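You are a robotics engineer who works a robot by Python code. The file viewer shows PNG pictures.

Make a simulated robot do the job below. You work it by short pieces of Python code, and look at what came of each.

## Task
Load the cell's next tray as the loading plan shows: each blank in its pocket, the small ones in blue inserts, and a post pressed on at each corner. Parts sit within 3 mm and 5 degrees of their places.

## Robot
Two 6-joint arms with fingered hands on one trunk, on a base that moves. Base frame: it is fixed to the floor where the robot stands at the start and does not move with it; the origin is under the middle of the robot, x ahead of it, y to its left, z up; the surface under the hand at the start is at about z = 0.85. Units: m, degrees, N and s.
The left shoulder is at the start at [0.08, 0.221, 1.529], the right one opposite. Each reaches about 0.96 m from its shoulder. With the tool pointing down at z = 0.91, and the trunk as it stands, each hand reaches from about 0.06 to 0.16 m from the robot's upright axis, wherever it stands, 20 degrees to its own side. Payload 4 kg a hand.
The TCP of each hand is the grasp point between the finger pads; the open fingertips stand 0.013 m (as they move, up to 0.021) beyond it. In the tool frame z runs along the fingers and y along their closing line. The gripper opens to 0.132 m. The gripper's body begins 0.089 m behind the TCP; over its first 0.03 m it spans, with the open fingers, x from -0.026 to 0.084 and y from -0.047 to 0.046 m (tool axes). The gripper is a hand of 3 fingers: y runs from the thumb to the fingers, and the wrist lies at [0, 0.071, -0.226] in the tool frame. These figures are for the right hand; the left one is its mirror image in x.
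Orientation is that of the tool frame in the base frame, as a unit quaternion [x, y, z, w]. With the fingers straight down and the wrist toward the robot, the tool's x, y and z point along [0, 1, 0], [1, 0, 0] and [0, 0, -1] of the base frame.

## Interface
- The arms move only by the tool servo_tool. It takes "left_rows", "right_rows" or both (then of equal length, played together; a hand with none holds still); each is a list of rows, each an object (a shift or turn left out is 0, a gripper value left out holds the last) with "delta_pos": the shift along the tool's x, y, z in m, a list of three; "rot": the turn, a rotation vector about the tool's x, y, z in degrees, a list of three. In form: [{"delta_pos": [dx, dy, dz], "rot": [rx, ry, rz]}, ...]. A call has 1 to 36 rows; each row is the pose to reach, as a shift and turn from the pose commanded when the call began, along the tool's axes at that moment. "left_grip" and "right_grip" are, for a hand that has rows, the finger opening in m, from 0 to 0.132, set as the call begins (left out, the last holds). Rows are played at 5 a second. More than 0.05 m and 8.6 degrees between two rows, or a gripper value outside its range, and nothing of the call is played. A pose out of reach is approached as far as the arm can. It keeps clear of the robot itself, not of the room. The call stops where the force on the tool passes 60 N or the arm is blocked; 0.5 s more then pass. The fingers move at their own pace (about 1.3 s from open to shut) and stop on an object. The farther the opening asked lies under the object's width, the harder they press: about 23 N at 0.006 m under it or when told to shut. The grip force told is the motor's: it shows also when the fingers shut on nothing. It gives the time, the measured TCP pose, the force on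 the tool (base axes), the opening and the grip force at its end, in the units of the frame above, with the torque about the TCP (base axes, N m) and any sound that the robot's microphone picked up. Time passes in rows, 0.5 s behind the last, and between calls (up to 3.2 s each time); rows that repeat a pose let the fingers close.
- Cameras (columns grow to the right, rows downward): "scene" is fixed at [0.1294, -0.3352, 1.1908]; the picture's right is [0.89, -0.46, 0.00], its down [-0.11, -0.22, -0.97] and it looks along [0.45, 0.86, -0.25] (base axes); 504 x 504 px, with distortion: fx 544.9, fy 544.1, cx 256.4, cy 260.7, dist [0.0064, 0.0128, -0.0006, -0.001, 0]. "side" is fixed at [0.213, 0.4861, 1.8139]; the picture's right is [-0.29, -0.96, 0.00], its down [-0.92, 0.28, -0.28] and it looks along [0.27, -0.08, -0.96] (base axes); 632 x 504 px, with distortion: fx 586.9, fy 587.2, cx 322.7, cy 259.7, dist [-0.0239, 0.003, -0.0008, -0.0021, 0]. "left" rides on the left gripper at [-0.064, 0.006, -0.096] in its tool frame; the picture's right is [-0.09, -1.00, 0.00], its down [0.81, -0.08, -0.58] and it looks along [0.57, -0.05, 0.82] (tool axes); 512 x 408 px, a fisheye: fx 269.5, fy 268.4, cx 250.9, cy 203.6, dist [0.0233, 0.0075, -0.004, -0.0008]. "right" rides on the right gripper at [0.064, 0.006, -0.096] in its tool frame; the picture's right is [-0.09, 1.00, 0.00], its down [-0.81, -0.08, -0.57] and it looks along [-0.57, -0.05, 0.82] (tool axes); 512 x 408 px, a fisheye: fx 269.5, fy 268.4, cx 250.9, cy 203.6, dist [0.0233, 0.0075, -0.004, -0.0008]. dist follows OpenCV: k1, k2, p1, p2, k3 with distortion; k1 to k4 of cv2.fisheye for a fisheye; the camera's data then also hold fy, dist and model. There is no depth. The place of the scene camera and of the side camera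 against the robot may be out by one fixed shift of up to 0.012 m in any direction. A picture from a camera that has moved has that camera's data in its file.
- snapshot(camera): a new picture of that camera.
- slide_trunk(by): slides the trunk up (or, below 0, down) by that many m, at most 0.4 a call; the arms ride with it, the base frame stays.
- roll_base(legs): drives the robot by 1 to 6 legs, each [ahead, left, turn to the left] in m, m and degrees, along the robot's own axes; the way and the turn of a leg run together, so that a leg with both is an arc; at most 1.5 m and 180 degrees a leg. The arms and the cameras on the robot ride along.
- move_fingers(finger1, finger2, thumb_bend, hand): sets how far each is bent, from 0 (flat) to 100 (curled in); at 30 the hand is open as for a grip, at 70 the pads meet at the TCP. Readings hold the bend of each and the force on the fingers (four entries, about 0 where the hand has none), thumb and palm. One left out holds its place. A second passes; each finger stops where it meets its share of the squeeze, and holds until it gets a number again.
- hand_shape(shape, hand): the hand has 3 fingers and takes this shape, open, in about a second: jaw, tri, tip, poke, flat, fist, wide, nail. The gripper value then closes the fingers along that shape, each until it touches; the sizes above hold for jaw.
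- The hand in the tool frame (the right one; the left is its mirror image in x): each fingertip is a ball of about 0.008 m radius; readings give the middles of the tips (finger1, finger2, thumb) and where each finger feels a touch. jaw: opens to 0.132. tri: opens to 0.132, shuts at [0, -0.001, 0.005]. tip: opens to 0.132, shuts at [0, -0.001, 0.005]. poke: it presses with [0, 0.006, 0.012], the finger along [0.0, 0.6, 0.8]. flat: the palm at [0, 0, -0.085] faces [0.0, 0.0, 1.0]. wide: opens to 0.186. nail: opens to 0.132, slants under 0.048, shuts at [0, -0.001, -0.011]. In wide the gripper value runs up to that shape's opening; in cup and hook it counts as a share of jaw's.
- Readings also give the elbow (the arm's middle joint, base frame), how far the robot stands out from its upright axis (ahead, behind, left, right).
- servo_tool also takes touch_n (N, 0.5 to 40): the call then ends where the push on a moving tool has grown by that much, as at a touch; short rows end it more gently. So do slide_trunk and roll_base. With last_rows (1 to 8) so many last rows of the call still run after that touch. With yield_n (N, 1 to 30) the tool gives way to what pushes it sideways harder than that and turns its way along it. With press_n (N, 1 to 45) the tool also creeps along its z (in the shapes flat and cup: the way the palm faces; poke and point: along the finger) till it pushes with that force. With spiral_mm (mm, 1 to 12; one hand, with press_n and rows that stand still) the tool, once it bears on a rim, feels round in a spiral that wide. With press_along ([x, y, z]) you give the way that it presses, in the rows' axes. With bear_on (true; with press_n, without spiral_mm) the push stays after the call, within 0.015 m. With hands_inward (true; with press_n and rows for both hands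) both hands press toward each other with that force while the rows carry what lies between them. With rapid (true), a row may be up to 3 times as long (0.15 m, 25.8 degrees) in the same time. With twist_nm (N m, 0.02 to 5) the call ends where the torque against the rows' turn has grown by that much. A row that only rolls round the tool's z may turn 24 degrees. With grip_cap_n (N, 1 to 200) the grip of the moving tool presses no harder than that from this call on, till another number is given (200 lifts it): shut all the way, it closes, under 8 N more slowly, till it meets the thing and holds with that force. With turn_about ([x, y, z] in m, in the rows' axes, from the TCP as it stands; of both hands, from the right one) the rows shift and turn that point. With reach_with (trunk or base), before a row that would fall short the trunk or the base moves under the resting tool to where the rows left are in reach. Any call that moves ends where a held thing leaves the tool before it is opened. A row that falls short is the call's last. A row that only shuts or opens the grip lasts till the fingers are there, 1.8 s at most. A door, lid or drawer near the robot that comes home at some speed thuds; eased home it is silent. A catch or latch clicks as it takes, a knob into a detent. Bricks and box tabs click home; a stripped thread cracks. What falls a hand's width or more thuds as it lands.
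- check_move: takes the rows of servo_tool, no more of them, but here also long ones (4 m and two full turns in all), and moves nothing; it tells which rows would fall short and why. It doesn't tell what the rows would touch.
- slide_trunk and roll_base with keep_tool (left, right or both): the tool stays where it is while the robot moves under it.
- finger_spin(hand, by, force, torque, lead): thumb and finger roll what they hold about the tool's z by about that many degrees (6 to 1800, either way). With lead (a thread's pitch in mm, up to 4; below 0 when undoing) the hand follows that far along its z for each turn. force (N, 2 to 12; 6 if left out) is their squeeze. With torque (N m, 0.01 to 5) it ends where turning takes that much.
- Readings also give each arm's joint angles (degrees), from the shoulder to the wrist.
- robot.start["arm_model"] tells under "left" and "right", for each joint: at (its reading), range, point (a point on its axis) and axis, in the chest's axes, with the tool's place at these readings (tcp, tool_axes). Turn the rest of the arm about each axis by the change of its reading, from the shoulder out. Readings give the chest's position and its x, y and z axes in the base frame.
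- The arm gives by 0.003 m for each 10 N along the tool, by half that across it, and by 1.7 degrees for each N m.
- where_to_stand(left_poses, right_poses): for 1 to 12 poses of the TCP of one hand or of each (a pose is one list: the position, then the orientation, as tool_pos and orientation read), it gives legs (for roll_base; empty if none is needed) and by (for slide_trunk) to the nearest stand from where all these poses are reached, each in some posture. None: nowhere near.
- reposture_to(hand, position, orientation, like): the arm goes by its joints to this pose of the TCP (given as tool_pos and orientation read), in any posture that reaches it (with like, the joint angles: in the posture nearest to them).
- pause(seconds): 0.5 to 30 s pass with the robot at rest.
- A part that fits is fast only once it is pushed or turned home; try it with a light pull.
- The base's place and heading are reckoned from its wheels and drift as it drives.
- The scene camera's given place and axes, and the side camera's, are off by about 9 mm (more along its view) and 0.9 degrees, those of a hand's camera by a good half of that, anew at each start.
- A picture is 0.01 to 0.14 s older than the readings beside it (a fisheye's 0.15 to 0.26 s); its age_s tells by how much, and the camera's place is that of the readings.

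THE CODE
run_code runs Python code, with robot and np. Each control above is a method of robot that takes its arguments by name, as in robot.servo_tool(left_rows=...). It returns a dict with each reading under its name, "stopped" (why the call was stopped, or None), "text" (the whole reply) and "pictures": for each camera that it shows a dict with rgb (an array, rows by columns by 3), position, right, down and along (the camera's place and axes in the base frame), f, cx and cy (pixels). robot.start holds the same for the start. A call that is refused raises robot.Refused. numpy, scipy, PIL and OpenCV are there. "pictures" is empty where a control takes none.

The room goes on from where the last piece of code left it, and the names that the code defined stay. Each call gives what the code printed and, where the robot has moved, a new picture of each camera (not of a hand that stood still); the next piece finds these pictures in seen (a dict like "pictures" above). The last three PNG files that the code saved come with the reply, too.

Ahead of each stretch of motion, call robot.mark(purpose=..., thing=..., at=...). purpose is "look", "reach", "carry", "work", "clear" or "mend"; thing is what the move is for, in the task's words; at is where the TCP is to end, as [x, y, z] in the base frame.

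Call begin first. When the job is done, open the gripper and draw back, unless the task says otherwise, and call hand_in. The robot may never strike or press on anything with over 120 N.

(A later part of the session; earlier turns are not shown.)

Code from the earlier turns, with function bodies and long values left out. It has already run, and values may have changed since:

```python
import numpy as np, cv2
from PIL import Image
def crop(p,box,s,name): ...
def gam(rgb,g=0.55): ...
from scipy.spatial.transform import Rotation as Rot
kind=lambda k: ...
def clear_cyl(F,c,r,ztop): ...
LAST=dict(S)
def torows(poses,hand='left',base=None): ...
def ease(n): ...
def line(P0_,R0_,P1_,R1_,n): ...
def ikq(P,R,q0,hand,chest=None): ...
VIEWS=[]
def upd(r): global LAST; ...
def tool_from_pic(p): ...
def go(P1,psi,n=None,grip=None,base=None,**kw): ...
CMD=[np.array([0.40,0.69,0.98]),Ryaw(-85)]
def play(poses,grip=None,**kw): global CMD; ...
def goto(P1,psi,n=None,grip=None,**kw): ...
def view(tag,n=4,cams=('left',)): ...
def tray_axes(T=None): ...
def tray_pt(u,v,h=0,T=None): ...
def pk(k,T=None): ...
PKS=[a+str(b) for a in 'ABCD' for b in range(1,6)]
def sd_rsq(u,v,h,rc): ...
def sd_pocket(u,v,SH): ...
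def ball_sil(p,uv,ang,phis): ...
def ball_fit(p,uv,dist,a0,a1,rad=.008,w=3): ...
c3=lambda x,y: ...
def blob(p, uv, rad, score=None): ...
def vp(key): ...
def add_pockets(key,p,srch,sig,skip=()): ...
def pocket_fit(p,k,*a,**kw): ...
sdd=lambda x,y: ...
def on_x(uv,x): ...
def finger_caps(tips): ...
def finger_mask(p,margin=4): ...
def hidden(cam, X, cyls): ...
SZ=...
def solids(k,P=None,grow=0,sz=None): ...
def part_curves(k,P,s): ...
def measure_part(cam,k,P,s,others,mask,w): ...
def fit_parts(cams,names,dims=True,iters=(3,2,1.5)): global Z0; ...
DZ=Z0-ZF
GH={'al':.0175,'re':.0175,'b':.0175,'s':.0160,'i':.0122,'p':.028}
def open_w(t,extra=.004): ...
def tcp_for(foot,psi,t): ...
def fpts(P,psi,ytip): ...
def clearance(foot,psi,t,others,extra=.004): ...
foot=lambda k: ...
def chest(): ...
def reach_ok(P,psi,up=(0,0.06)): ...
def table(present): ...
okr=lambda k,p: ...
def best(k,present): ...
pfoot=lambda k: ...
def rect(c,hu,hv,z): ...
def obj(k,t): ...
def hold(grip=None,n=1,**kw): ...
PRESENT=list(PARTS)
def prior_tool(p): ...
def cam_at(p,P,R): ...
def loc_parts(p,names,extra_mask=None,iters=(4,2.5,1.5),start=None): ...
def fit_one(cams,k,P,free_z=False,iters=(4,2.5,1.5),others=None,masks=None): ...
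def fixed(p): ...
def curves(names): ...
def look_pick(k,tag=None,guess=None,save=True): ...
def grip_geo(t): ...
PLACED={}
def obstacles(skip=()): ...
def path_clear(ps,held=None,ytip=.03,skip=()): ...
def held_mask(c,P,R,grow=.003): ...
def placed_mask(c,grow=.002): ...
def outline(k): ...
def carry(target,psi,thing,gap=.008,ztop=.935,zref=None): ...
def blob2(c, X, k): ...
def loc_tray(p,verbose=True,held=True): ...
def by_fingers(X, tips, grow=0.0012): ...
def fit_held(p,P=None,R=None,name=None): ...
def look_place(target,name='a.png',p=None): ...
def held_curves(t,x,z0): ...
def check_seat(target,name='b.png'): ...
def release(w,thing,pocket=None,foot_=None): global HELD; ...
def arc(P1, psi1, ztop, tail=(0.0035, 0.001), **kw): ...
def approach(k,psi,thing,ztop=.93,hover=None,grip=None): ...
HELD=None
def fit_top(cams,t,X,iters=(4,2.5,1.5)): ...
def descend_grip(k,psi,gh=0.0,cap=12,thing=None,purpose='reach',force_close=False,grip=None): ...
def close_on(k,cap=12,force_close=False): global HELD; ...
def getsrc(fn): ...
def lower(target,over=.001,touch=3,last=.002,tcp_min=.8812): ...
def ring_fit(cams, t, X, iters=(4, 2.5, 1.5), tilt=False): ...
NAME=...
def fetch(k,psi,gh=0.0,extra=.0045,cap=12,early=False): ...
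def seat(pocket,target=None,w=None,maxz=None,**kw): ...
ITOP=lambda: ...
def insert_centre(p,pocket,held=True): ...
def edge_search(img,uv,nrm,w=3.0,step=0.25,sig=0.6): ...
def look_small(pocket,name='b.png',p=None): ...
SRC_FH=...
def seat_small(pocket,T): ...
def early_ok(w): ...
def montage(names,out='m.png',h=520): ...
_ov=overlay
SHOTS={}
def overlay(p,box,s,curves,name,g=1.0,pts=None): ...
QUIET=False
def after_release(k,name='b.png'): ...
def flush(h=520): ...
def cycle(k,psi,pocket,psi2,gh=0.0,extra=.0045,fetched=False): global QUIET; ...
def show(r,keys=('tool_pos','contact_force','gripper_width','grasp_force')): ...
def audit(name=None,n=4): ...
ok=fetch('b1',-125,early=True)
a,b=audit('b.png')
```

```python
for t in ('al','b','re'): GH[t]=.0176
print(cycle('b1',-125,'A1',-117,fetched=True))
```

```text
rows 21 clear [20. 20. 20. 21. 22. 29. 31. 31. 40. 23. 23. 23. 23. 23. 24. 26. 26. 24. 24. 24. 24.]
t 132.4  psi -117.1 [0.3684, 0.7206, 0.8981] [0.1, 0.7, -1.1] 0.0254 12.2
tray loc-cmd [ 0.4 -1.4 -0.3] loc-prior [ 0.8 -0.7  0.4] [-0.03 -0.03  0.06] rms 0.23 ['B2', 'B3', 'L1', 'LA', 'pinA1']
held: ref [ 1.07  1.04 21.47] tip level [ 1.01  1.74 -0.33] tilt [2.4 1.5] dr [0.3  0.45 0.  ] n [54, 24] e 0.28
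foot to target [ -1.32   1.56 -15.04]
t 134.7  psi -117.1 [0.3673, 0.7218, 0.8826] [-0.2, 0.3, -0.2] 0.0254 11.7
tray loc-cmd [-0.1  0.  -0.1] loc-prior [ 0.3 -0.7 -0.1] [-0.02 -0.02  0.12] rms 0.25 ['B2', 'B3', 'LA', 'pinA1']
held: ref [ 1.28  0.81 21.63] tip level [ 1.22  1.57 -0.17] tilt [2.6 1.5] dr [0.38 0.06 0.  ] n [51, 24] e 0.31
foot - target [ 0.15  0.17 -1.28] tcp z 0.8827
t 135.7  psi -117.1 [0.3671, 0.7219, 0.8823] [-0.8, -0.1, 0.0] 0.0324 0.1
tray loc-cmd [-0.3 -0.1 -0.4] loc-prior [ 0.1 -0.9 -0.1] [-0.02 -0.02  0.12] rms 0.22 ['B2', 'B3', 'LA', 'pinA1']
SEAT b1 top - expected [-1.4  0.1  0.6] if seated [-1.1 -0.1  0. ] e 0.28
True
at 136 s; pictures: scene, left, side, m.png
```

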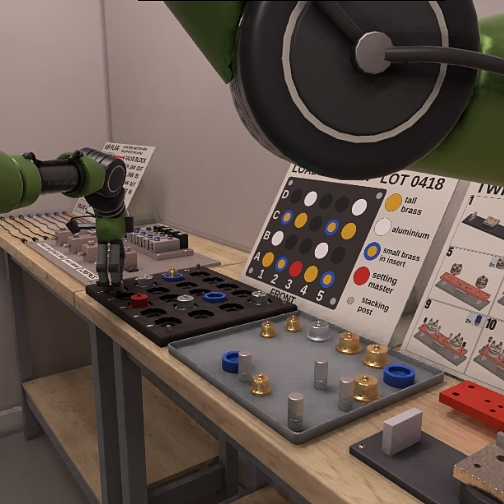

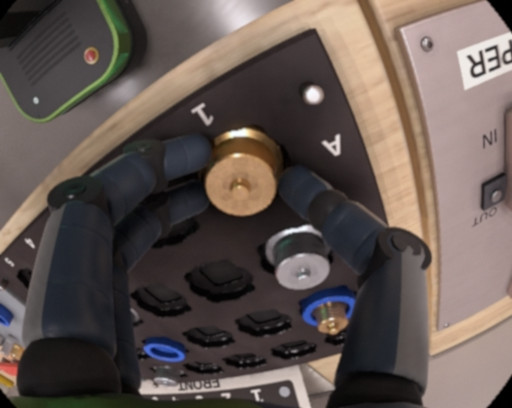

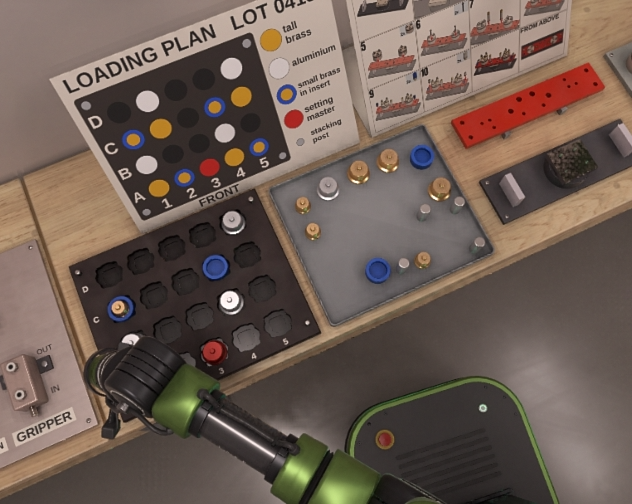

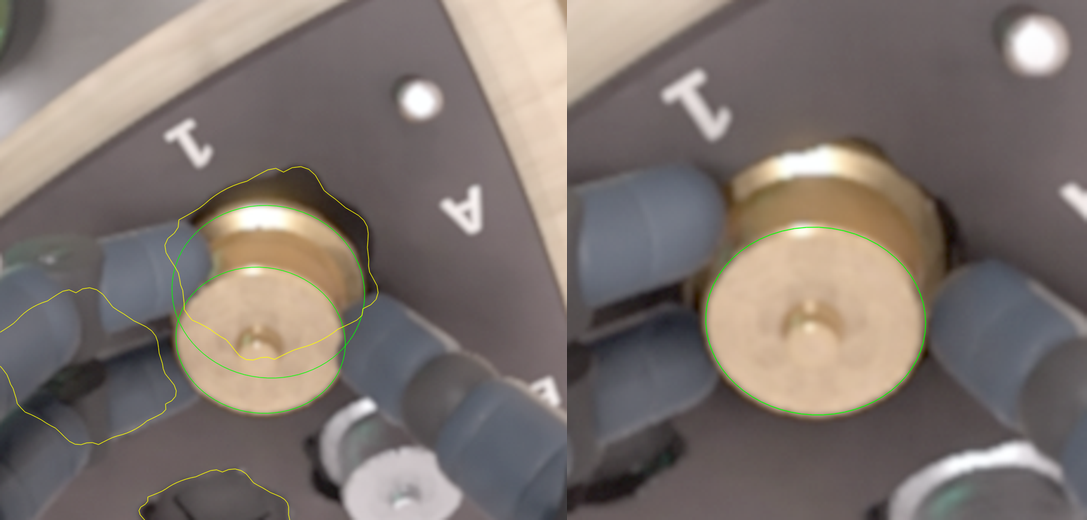

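```python
def set_fh(sx,sz,sr):
    exec(SRC_FH.replace("(x[0]-.0002)/.0015",f"(x[0]-.0002)/{sx}").replace("x[2]/.0005",f"x[2]/{sz}").replace("x[5]/.0003,x[6]/.0003,x[7]/.0003",f"x[5]/{sr},x[6]/{sr},x[7]/{sr}"),globals())
set_fh(.0008,.002,.00012)
for k,z0 in (('al1',.0193),('al4',.022),('red',.0212),('al3',.0205),('b1',.0218),('i4',.0145),('i2',.0156),('s3',.0176)):
    for tag in ('g_','p_'):
        L=[v for v in VIEWS if v['tag']==tag+k and v['cam']=='left']
        if L: HELD={'k':k,'rel':np.array([0,.001,z0])}; print(tag+k,end=' '); fit_held(L[-1])
HELD=None
```

```text
g_al1 held: ref [ 0.57  1.09 19.17] tip level [ 0.42  1.28 -0.13] tilt [0.8 4.2] dr [-0.1   0.09  0.  ] n [69, 33] e 0.34
p_al1 held: ref [-0.35  0.78 17.46] tip level [-0.44  1.46 -1.82] tilt [3.1 2.7] dr [-0.01  0.08  0.  ] n [66, 24] e 0.35
g_al4 held: ref [ 0.97  1.62 21.41] tip level [ 0.97  1.78 -0.59] tilt [0.6 0.1] dr [-0.35  0.08  0.  ] n [64, 32] e 0.21
p_al4 held: ref [ 0.83  1.14 20.58] tip level [ 0.77  1.6  -1.41] tilt [1.7 1.5] dr [ 0.01 -0.01  0.  ] n [57, 25] e 0.24
g_red held: ref [ 1.03  1.44 22.85] tip level [0.87 1.55 1.65] tilt [0.3 3.6] dr [ 0.09 -0.12  0.  ] n [69, 27] e 0.45
p_red held: ref [ 1.04  1.44 21.03] tip level [ 0.93  2.13 -0.15] tilt [2.5 2.6] dr [ 0.04 -0.05  0.  ] n [60, 23] e 0.30
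g_al3 held: ref [ 0.7   1.72 21.07] tip level [0.68 2.01 0.58] tilt [1.  0.6] dr [-0.12  0.02  0.  ] n [71, 30] e 0.35
p_al3 held: ref [ 0.46  0.42 18.53] tip level [ 0.45  0.71 -1.97] tilt [1.3 0.4] dr [-0.21  0.09  0.  ] n [66, 24] e 0.30
g_b1 held: ref [ 0.07  1.51 21.87] tip level [0.08 1.77 0.07] tilt [ 0.9 -0.4] dr [-0.26  0.12  0.  ] n [67, 31] e 0.22
p_b1 held: ref [ 0.01  1.05 19.66] tip level [-0.05  1.67 -2.12] tilt [2.4 1.6] dr [0.03 0.03 0.  ] n [56, 24] e 0.26
g_i4 held: ref [ 1.16 -0.07 15.4 ] tip level [1.1  0.21 0.91] tilt [1.5 2. ] dr [-0.05 -0.08  0.29] n [67, 31, 67] e 0.46
p_i4 held: ref [ 0.71  1.58 13.54] tip level [ 0.67  1.84 -0.96] tilt [1.8 1.6] dr [-0.05  0.01  0.04] n [58, 27, 72] e 0.56
g_i2 held: ref [ 0.04  1.18 16.56] tip level [-0.07  1.22  0.96] tilt [0.2 3.5] dr [-0.04 -0.03  0.23] n [69, 33, 69] e 0.61
p_i2 held: ref [-0.3   0.23 14.89] tip level [-0.41  0.54 -0.71] tilt [1.8 4.1] dr [-0.02  0.02  0.07] n [54, 28, 70] e 0.47
g_s3 held: ref [ 1.49  0.41 18.84] tip level [1.5  0.77 1.24] tilt [ 1.5 -0.1] dr [-0.16 -0.03  0.  ] n [62, 36] e 0.23
p_s3 held: ref [ 0.45  1.03 17.55] tip level [ 0.41  1.74 -0.03] tilt [3.3 1.5] dr [ 0.01 -0.01  0.  ] n [57, 19] e 0.32
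at 136 s; pictures: none, as the robot has not moved
```

```python
set_fh(.0008,.001,.00015)
_co=close_on
def close_on(k,cap=12,force_close=False):
    ok=_co(k,cap,force_close)
    if ok: HELD['rel'][2]-=.0016 if kind(k)!='s' else .0006
    return ok
for t in ('al','b','re'): GH[t]=.0182
print(cycle('s1',-130,'C4',-128))
```

```text
rows 19 clear [ 2.  4. 12. 22. 31. 35. 31. 33. 33. 33. 39. 54. 51. 39. 32. 26. 19. 17. 16.]
t 140.0  psi -129.9 [0.5384, 0.4022, 0.895] [0.3, 0.3, -0.1] 0.0344 0.1
loc-cmd [ 0.1  1.1 -1.8] loc-prior [-0.2  0.3  0.4] n 406 e 0.35 | s1 shift [0.2 0.2 0. ] n 91 e 0.56
t 141.5  psi -129.9 [0.5395, 0.4024, 0.8751] [0.2, -0.3, 0.6] 0.0248 0.1
at grip: loc-cmd [-0.6  0.8  1.9] part in tool [ 1.1  1.9 19.6] n 67 e 0.43
t 142.8  psi -129.9 [0.5395, 0.4022, 0.875] [0.1, -0.1, -0.2] 0.0128 8.2
tips [[-0.0113, 0.0131, 0.0053], [0.0122, 0.0146, 0.005], [-0.0003, -0.0159, 0.0042]]
rows 13 clear [21. 23. 23. 26. 31. 45. 38. 37. 31. 21. 12.  9.  8.]
t 145.7  psi -127.9 [0.52, 0.5723, 0.9065] [-0.9, -0.4, -1.1] 0.0135 11.9
tray loc-cmd [-0.2 -1.4  1.2] loc-prior [-1.3 -0.1  0.4] [-0.    0.02 -0.06] rms 0.16 ['A5', 'B5', 'C2', 'C3', 'D2', 'D3']
held: ref [ 1.08  0.67 18.81] tip level [ 1.03  1.92 -0.12] tilt [5.2 1.2] dr [ 0.02 -0.05  0.  ] n [52, 19] e 0.28
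insert in C4 off [-0.14  0.68 -0.04  0.57] n [32, 29] e 0.25
insert in C4 off [-0.2   0.75  0.01  0.04] n [71, 71] e 0.52
foot to target [ -1.3    1.83 -16.16]
t 148.4 STOP stopped in row 9 (left hand): the force on the tool changed by as much psi -127.9 [0.5193, 0.5745, 0.892] [-0.1, 0.3, 0.0] 0.0129 12.0
tray loc-cmd [ 0.7 -0.7  0.5] loc-prior [-1.2 -0.5 -0.1] [ 0.    0.01 -0.02] rms 0.17 ['A5', 'B5', 'C2', 'C3', 'D2', 'D3']
held: ref [ 1.18  0.74 18.89] tip level [ 1.15  1.89 -0.05] tilt [4.8 0.9] dr [-0.02 -0.04  0.  ] n [46, 19] e 0.29
foot - target [ 0.71 -0.84 -0.23] tcp z 0.8910
t 149.5  psi -127.9 [0.5194, 0.5747, 0.8919] [0.1, 0.3, 0.6] 0.0215 0.1
tray loc-cmd [-0.   0.2 -0.4] loc-prior [-1.3 -0.5 -0.3] [-0.    0.02 -0.02] rms 0.18 ['A5', 'B5', 'C2', 'C3', 'D2', 'D3']
SEAT s1 top - expected [ 1.1 -1.6 -4.1] if seated [-0.8 -0.1  0. ] e 0.17
True
at 150 s; pictures: scene, left, side, m.png
```

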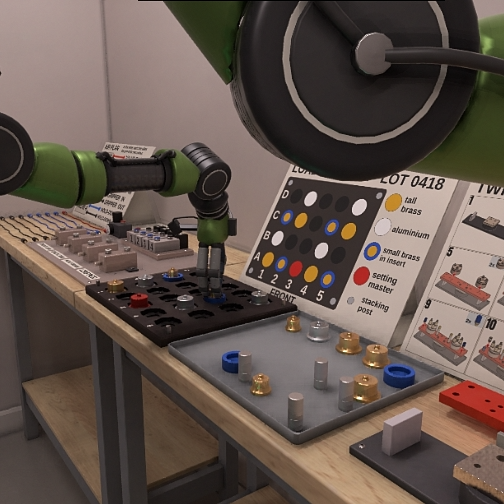

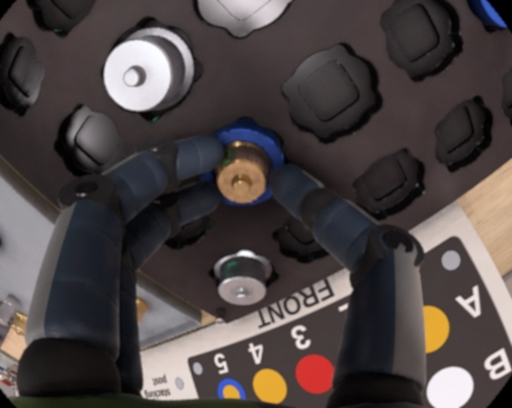

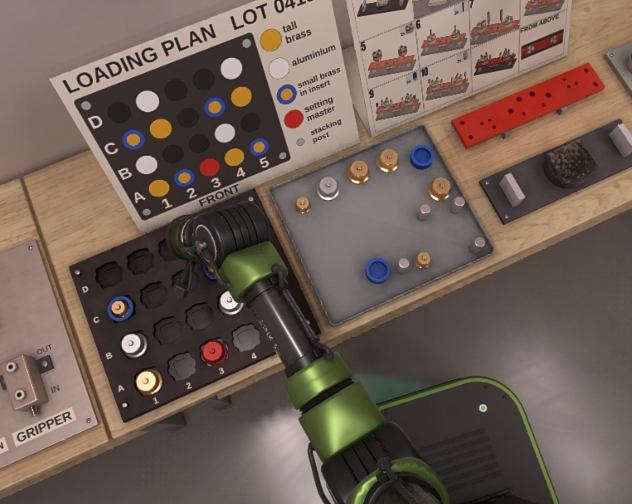

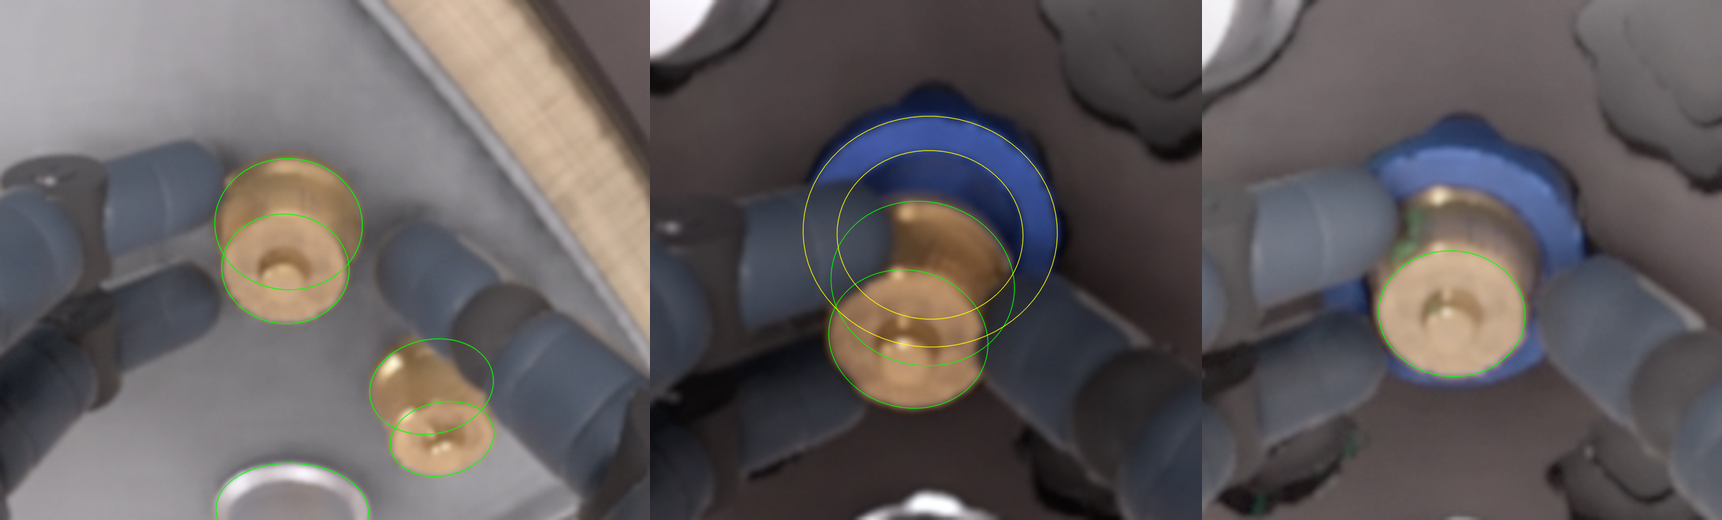

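```python
_lp=look_pick
def look_pick(k,**kw):
    z=CMD[0][2]; o=_lp(k,**kw); CMD[0][2]=.4*CMD[0][2]+.6*z; return o
print(cycle('al2',-125,'D2',-125))
```

```text
rows 14 clear [ 7. 10. 16. 24. 37. 36. 41. 41. 38. 31. 25. 18. 16. 15.]
t 152.7  psi -125.3 [0.6066, 0.3535, 0.9012] [0.7, 0.0, -0.6] 0.0361 0.1
loc-cmd [-0.8  2.  -0.1] loc-prior [-0.7  1.5  0.3] n 114 e 0.57 | al2 shift [-0.1 -0.4  0. ] n 86 e 0.23
t 154.5  psi -125.3 [0.6091, 0.3515, 0.8766] [-0.8, -1.0, -0.4] 0.0361 0.1
at grip: loc-cmd [ 0.8 -0.5 -0.4] part in tool [-0.5  1.1 19.8] n 75 e 0.23
t 155.8  psi -125.3 [0.6092, 0.3516, 0.8765] [0.5, 1.0, -0.4] 0.0237 12.2
tips [[-0.0118, 0.0204, 0.0055], [0.012, 0.0201, 0.0043], [0.0004, -0.0204, 0.0026]]
rows 19 clear [13. 17. 21. 21. 25. 33. 34. 26. 26. 26. 26. 32. 38. 56. 47. 44. 44. 44. 44.]
t 160.4  psi -125.3 [0.5672, 0.6931, 0.8948] [-0.7, 0.0, -0.3] 0.0237 12.0
tray loc-cmd [-0.8 -2.  -0. ] loc-prior [-1.6 -0.9  0.4] [-0.03  0.03 -0.07] rms 0.46 ['B3', 'C2[ 0.1 -0.9]', 'C3', 'D1', 'LD', 'pinD1']
held: ref [-1.36  1.17 17.87] tip level [-1.45  1.6  -0.29] tilt [1.9 2.5] dr [-0.02  0.15  0.  ] n [71, 27] e 0.38
foot to target [  2.11   0.93 -15.26]
t 162.3  psi -125.3 [0.5703, 0.6926, 0.8826] [-0.9, -0.1, -0.7] 0.0237 12.2
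tray loc-cmd [ 0.8 -0.8  1.3] loc-prior [-2.2 -0.8  0.1] [-0.03  0.02 -0.16] rms 0.59 ['C2[-0.1 -0.9]', 'C3', 'D1', 'LD', 'pinD1[-1.3  0.2]']
held: ref [-1.28  1.23 18.01] tip level [-1.37  1.59 -0.15] tilt [1.6 2.6] dr [0.   0.09 0.  ] n [70, 26] e 0.37
foot - target [ 0.79 -0.9   2.74] tcp z 0.8831
t 163.5  psi -125.3 [0.5702, 0.6924, 0.8825] [-0.1, -0.3, 0.6] 0.0323 0.0
tray loc-cmd [-0.2 -0.3 -0.9] loc-prior [-2.3 -0.9 -0.7] [-0.03  0.01 -0.15] rms 0.60 ['C2[-0.1 -1. ]', 'C3', 'D1', 'LD', 'pinD1[-1.3  0.2]']
SEAT al2 top - expected [-0.3 -0.2  0.7] if seated [ 0.1 -0.5  0. ] e 0.31
True
at 164 s; pictures: scene, left, side, m.png
```

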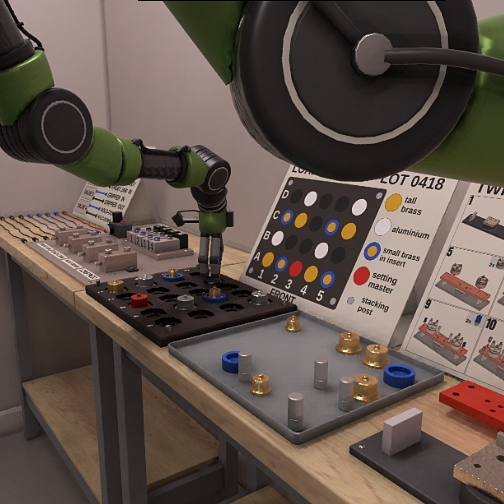

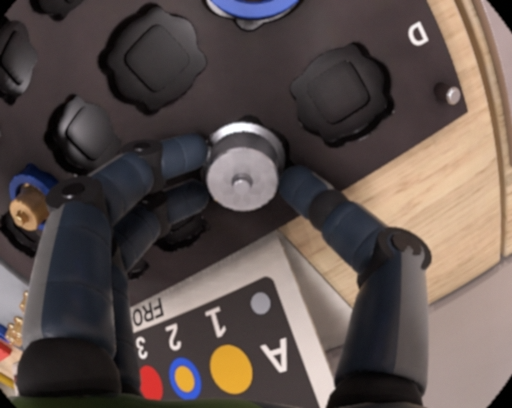

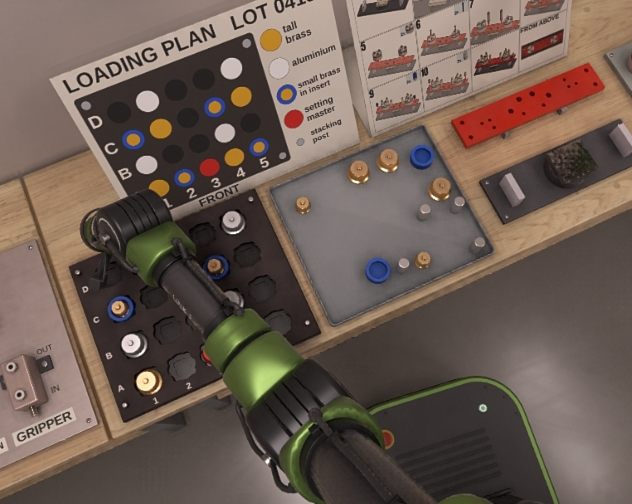

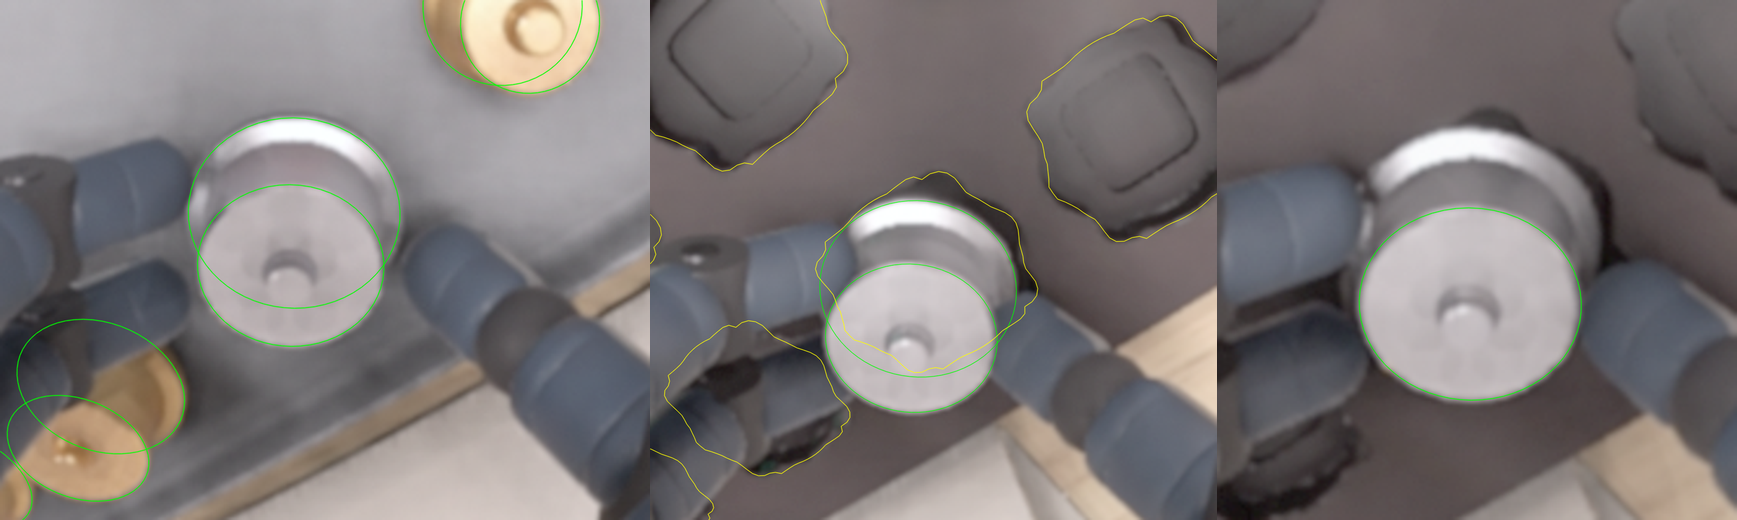

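```python
set_fh(.0007,.0015,.00015)
def close_on(k,cap=12,force_close=False):
    ok=_co(k,cap,force_close)
    if ok: HELD['rel'][2]-=.0008
    return ok
def opts(k,rng=range(-200,-89,10),gh=0,extra=.0045):
    oth=[(kind(j),foot(j)) for j in PRESENT if j!=k]
    print(k,[(p,round(clearance(foot(k)+[0,0,gh],p,kind(k),oth,extra)*1000,1),int(reach_ok(tcp_for(foot(k),p,kind(k)),p))) for p in rng])
opts('i1')
print(cycle('i1',-170,'A5',-143))
```

```text
i1 [(-200, np.float64(5.6), -15), (-190, np.float64(5.0), 0), (-180, np.float64(5.4), 14), (-170, np.float64(6.2), 27), (-160, np.float64(5.2), 38), (-150, np.float64(3.9), 41), (-140, np.float64(-1.9), 34), (-130, np.float64(-8.2), 28), (-120, np.float64(-15.1), 22), (-110, np.float64(-13.4), 15), (-100, np.float64(-6.6), 9), (-90, np.float64(-12.5), 4)]
rows 22 clear [ 9. 10. 16. 23. 27. 31. 23. 25. 31. 33. 49. 67. 68. 62. 50. 46. 32. 21. 16. 14. 12. 11.]
t 168.9  psi -170.0 [0.4405, 0.3161, 0.8896] [-0.9, -0.8, -0.6] 0.0473 0.0
loc-cmd [ 0.3  1.1 -1. ] loc-prior [-0.5 -0.3 -1.2] n 243 e 0.30 | i1 shift [-0.5 -0.8  0. ] n 133 e 0.41
t 170.5  psi -170.0 [0.4397, 0.3154, 0.8714] [-0.1, -0.4, 0.1] 0.0473 0.1
at grip: loc-cmd [-0.1  2.  -0. ] part in tool [ 2.   1.1 13.9] n 132 e 0.48
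t 171.8  psi -170.0 [0.4398, 0.3153, 0.8712] [0.0, 0.0, -0.8] 0.0348 8.7
tips [[-0.0114, 0.0253, 0.0052], [0.0117, 0.0257, 0.0049], [-0.0002, -0.0251, 0.003]]
rows 16 clear [12. 12. 12. 13. 20. 38. 52. 39. 39. 37. 30. 22. 18. 13. 11. 11.]
t 175.4  psi -143.3 [0.4022, 0.4993, 0.8913] [-0.7, 0.5, -0.2] 0.0353 11.4
tray loc-cmd [ 0.8 -0.7  0.3] loc-prior [ 0.1  0.5 -0.2] [ 0.01 -0.01  0.01] rms 0.17 ['A4', 'B3', 'C3', 'L4']
held: ref [ 1.39  1.59 12.78] tip level [ 1.35  1.81 -0.32] tilt [1.7 1.8] dr [-0.07  0.02 -0.02] n [55, 27, 72] e 0.53
foot to target [ -0.97   2.01 -15.63]
t 176.7  psi -143.3 [0.4015, 0.4998, 0.8832] [-0.8, 0.2, 1.3] 0.0353 11.4
tray loc-cmd [-0.2 -0.1  2.2] loc-prior [-0.5  0.6  0.9] [ 0.02 -0.01  0.02] rms 0.14 ['A4', 'B3', 'L4']
held: ref [ 1.52  1.56 12.91] tip level [ 1.49  1.82 -0.19] tilt [1.9 1.5] dr [-0.14  0.03  0.01] n [63, 25, 70] e 0.59
foot - target [-0.14 -0.22  8.76] tcp z 0.8840
NOT SEATED
False
at 177 s; pictures: scene, left, side, m.png
```

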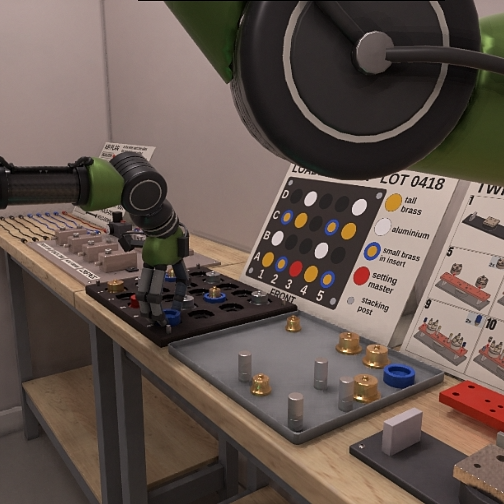

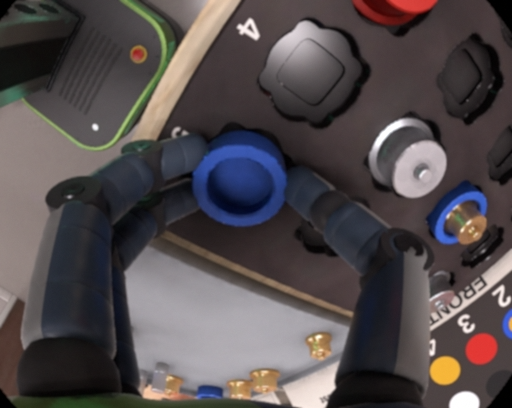

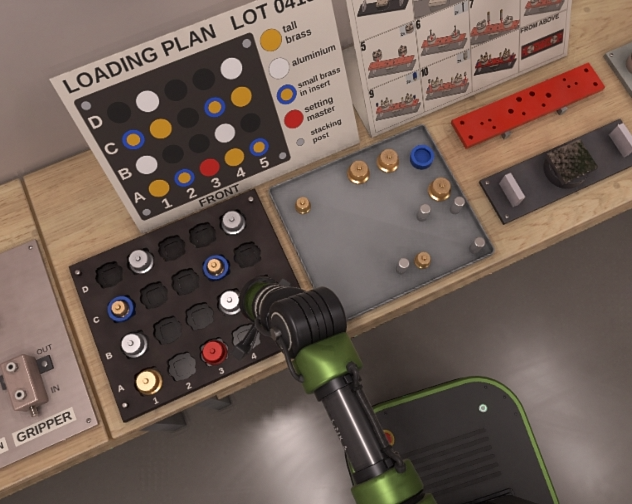

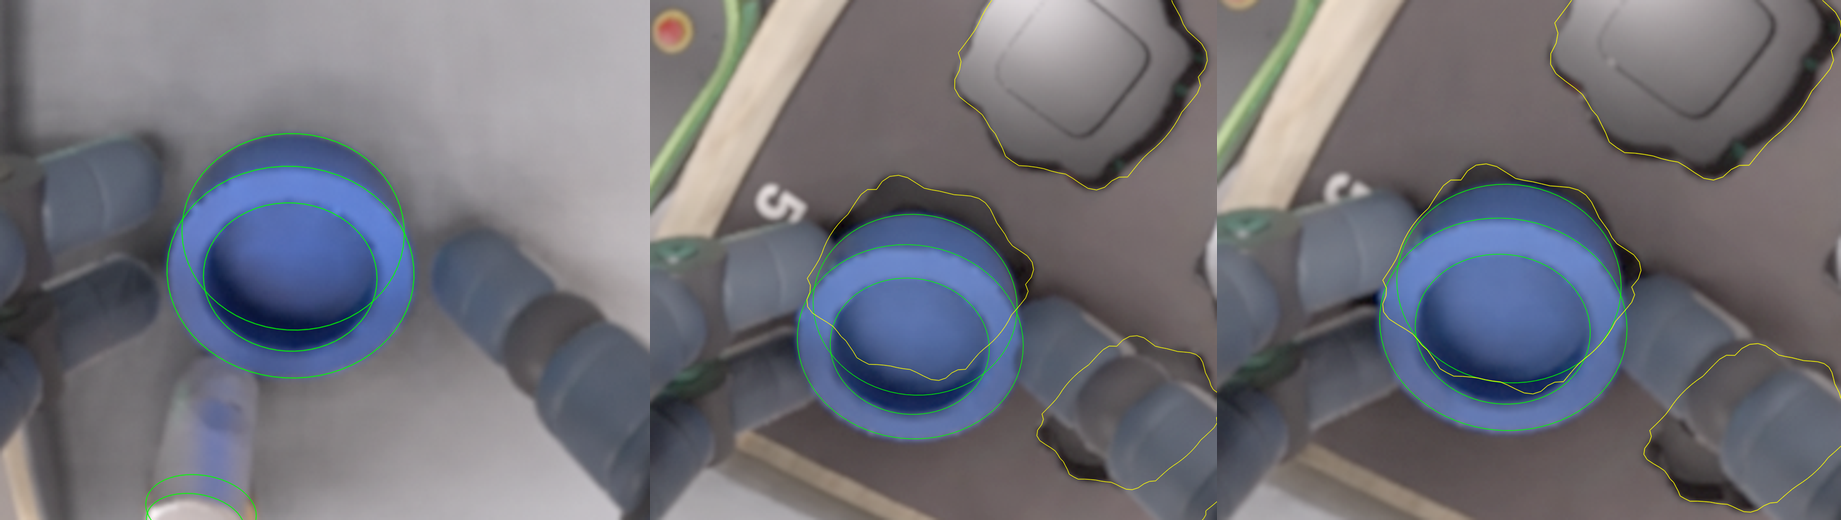

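```python
P0_=CMD[0].copy()
r=play([(P0_-[0,0,z],CMD[1]) for z in (.001,.002)],touch_n=3); print(r['left_finger forces'],r['left_moment'])
d=check_seat(pfoot('A5'))
G=view('x',3,('scene',)); crop(gam(G['scene']['rgb'],.6),(135,285,205,340),14,'a.png')
```

```text
t 177.9 STOP stopped in row 2 (left hand): the force on the tool changed by as much psi -143.3 [0.4016, 0.4996, 0.8828] [-0.1, 0.4, 2.1] 0.0352 12.1
[5.8, 7.3, 0.0, 0.0, 11.5, 0.0] [-0.06, 0.04, -0.01]
tray loc-cmd [ 0.2 -0.2  0.2] loc-prior [-0.4  0.7 -0.5] [ 0.   -0.    0.02] rms 0.23 ['A4', 'B3', 'L4']
held: ref [ 1.68  1.57 12.85] tip level [ 1.54  1.83 -0.25] tilt [1.9 6.8] dr [-0.07  0.   -0.02] n [63, 24, 72] e 0.47
foot - target [ 0.08 -0.52  7.  ] tcp z 0.8822
at 178 s; pictures: scene, side, b.png, a.png
```

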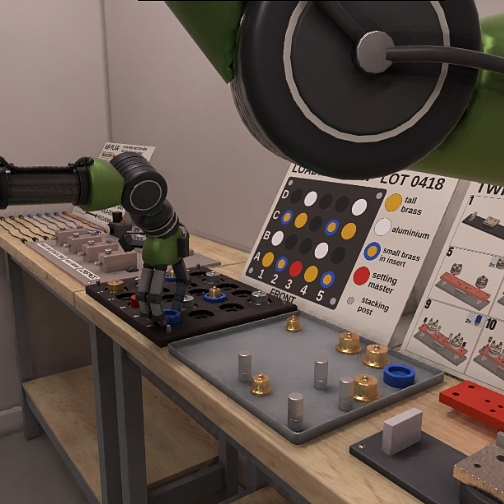

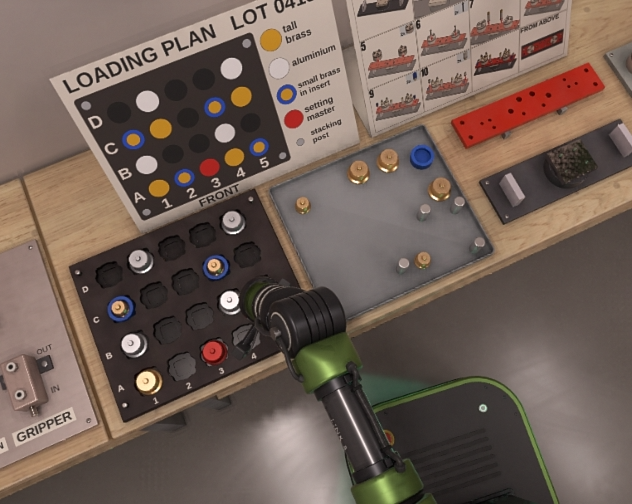

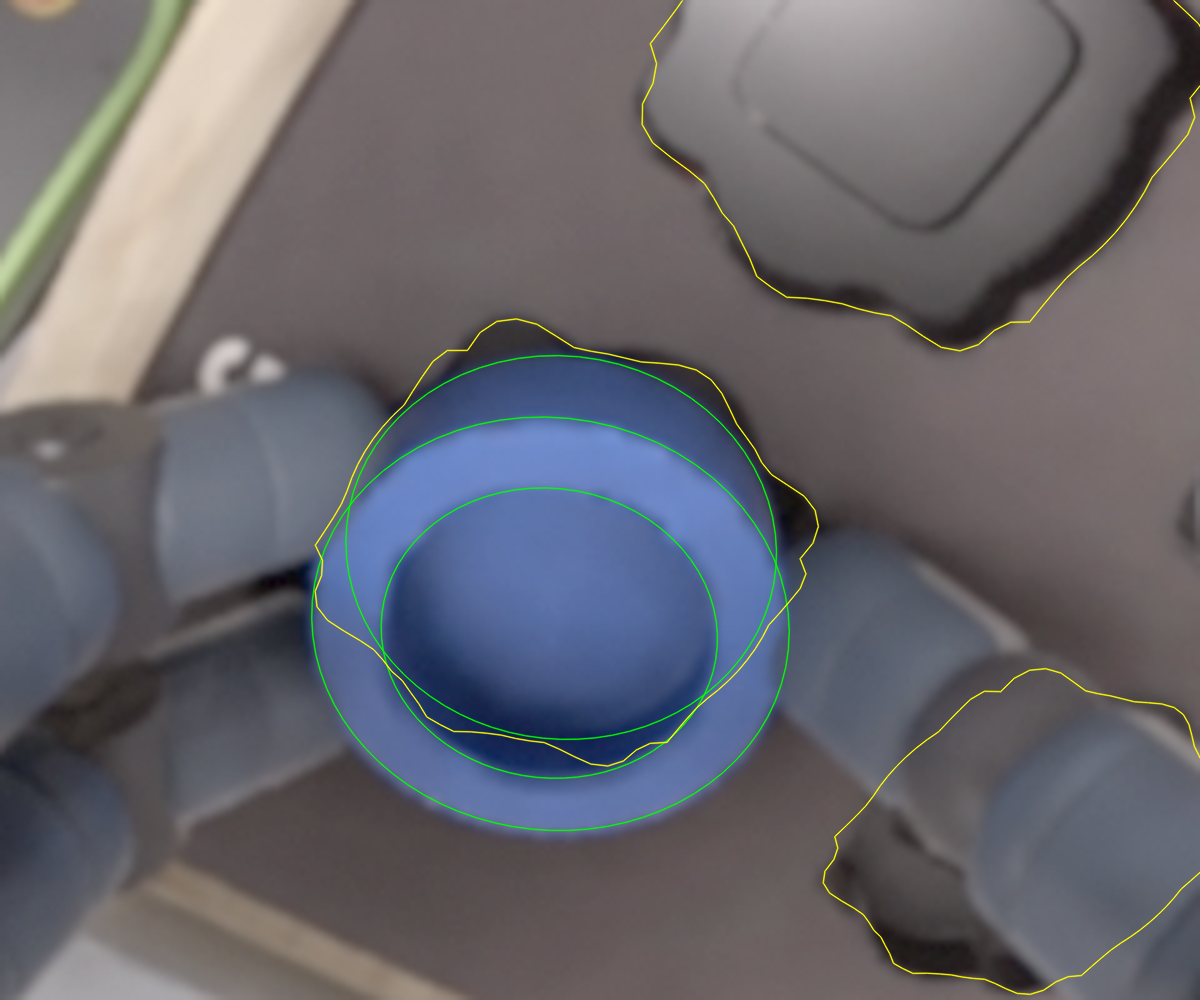

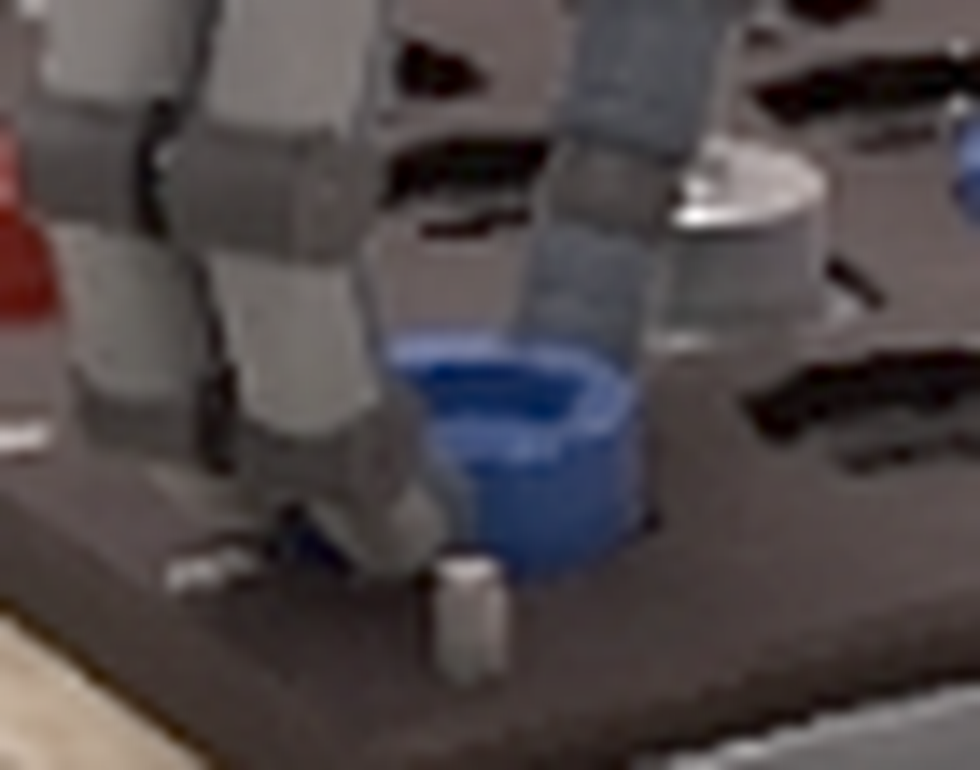

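```python
r=release(.044,'blue insert in A5','A5',pfoot('A5')); d=after_release('i1')
G=view('x',3,('scene',)); crop(gam(G['scene']['rgb'],.6),(135,285,205,340),12,'a.png')
opts('s4')
```

```text
t 178.8  psi -143.3 [0.4016, 0.4997, 0.8828] [0.3, 0.8, 0.6] 0.0427 0.0
tray loc-cmd [0.1 0.  0.1] loc-prior [-0.3  0.6 -0.4] [ 0.01 -0.01  0.02] rms 0.24 ['A4', 'B3', 'L4']
SEAT i1 top - expected [0.1 0.3 0.4] if seated [0.2 0.1 0. ] e 0.22
s4 [(-200, np.float64(4.7), 1), (-190, np.float64(4.8), 15), (-180, np.float64(5.5), 27), (-170, np.float64(6.4), 39), (-160, np.float64(5.2), 40), (-150, np.float64(4.7), 34), (-140, np.float64(4.7), 28), (-130, np.float64(5.2), 21), (-120, np.float64(4.2), 15), (-110, np.float64(-1.9), 9), (-100, np.float64(-8.2), 4), (-90, np.float64(-13.9), -1)]
at 179 s; pictures: scene, left, side, b.png, a.png
```

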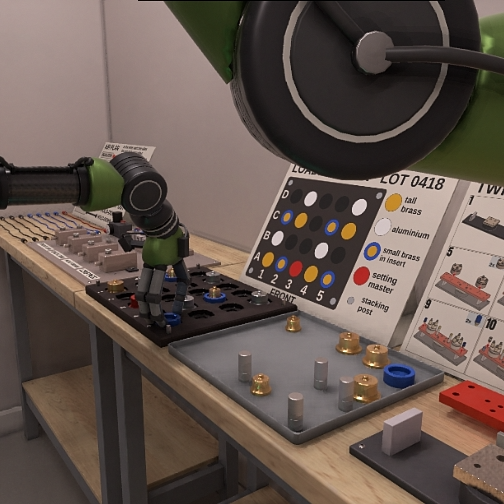

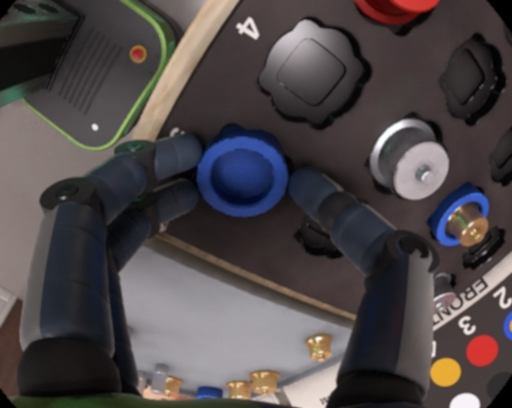

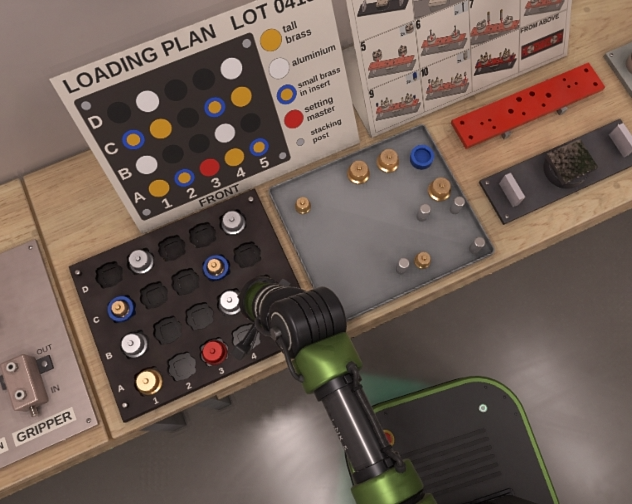

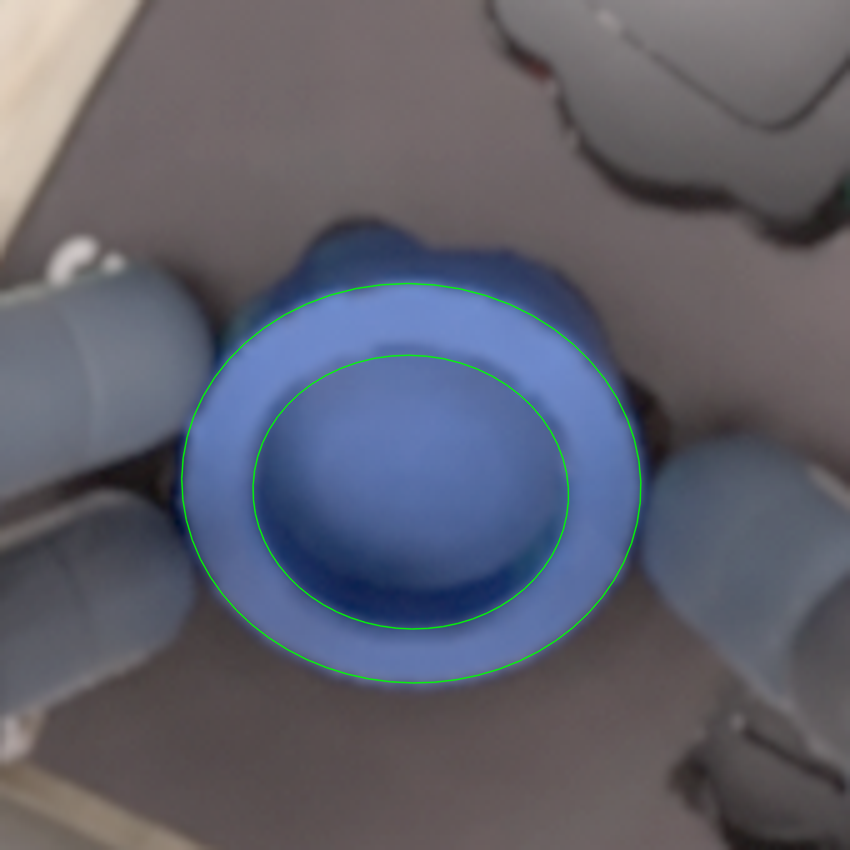

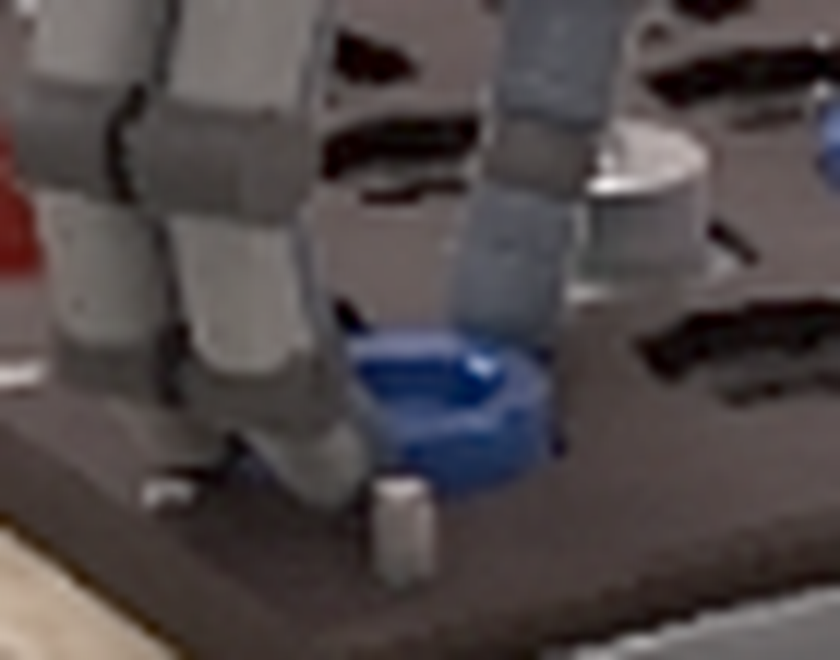

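```python
GH['i']=.0127
print(cycle('s4',-162,'A5',-145))
```

```text
rows 16 clear [ 3.  9. 19. 27. 35. 40. 54. 59. 37. 29. 28. 27. 28. 22. 20. 20.]
t 182.4  psi -162.2 [0.4352, 0.2357, 0.8969] [0.3, -0.1, 0.4] 0.0433 0.2
loc-cmd [-1.6  1.2 -1. ] loc-prior [0.  1.3 0.6] n 399 e 0.31 | s4 shift [-0.6  0.3  0. ] n 85 e 0.32
t 184.0  psi -162.2 [0.4374, 0.2351, 0.8748] [-0.2, -0.2, 0.5] 0.0256 0.1
at grip: loc-cmd [ 0.7 -0.3 -0. ] part in tool [-0.5  2.3 17.7] n 63 e 0.29
t 185.0  psi -162.2 [0.4375, 0.2364, 0.874] [-0.2, 1.0, -0.1] 0.0131 8.2
tips [[-0.012, 0.0137, 0.0048], [0.0118, 0.0153, 0.005], [0.0002, -0.0153, 0.0041]]
rows 17 clear [16. 16. 16. 13. 10. 20. 23. 30. 60. 37. 37. 34. 27. 21. 12.  9.  8.]
t 188.9  psi -145.2 [0.4024, 0.5002, 0.9022] [-0.4, 0.5, -1.1] 0.013 11.3
tray loc-cmd [ 1.6 -1.1 -0.9] loc-prior [ 0.2 -0.8  0.3] [ 0.01 -0.01  0.01] rms 0.14 ['A4', 'B3', 'C3', 'L4']
held: ref [ 0.84  2.54 16.79] tip level [ 0.78  3.06 -0.11] tilt [2.5 1.8] dr [ 0.1 -0.1  0. ] n [52, 17] e 0.34
insert in A5 off [-0.07  0.74 -0.13  0.37] n [30, 25] e 0.27
insert in A5 off [-0.08  0.56 -0.05  0.06] n [67, 71] e 0.57
foot to target [ -1.47   2.71 -13.99]
t 190.9  psi -145.2 [0.4018, 0.5029, 0.8901] [-0.1, -0.1, -0.1] 0.0131 12.7
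tray loc-cmd [-0.5  0.3  1.6] loc-prior [-0.5  0.1 -0.3] [ 0.   -0.    0.03] rms 0.18 ['A4', 'B3', 'C3', 'L4']
held: ref [ 1.25  2.52 17.24] tip level [1.17 3.25 0.35] tilt [3.4 2.5] dr [ 0.02 -0.12  0.  ] n [56, 17] e 0.35
foot - target [-0.19 -0.03  1.1 ] tcp z 0.8907
t 192.1  psi -145.1 [0.4017, 0.5028, 0.8902] [-0.3, -0.5, 1.2] 0.0227 0.0
tray loc-cmd [ 0.1  0.  -0.4] loc-prior [-0.3  0.2 -0.7] [ 0.   -0.    0.02] rms 0.22 ['A4', 'B3', 'C3', 'L4']
SEAT s4 top - expected [ 0.3 -1.7 -3.7] if seated [-1.   0.1  0. ] e 0.25
True
at 192 s; pictures: scene, left, side, m.png
```

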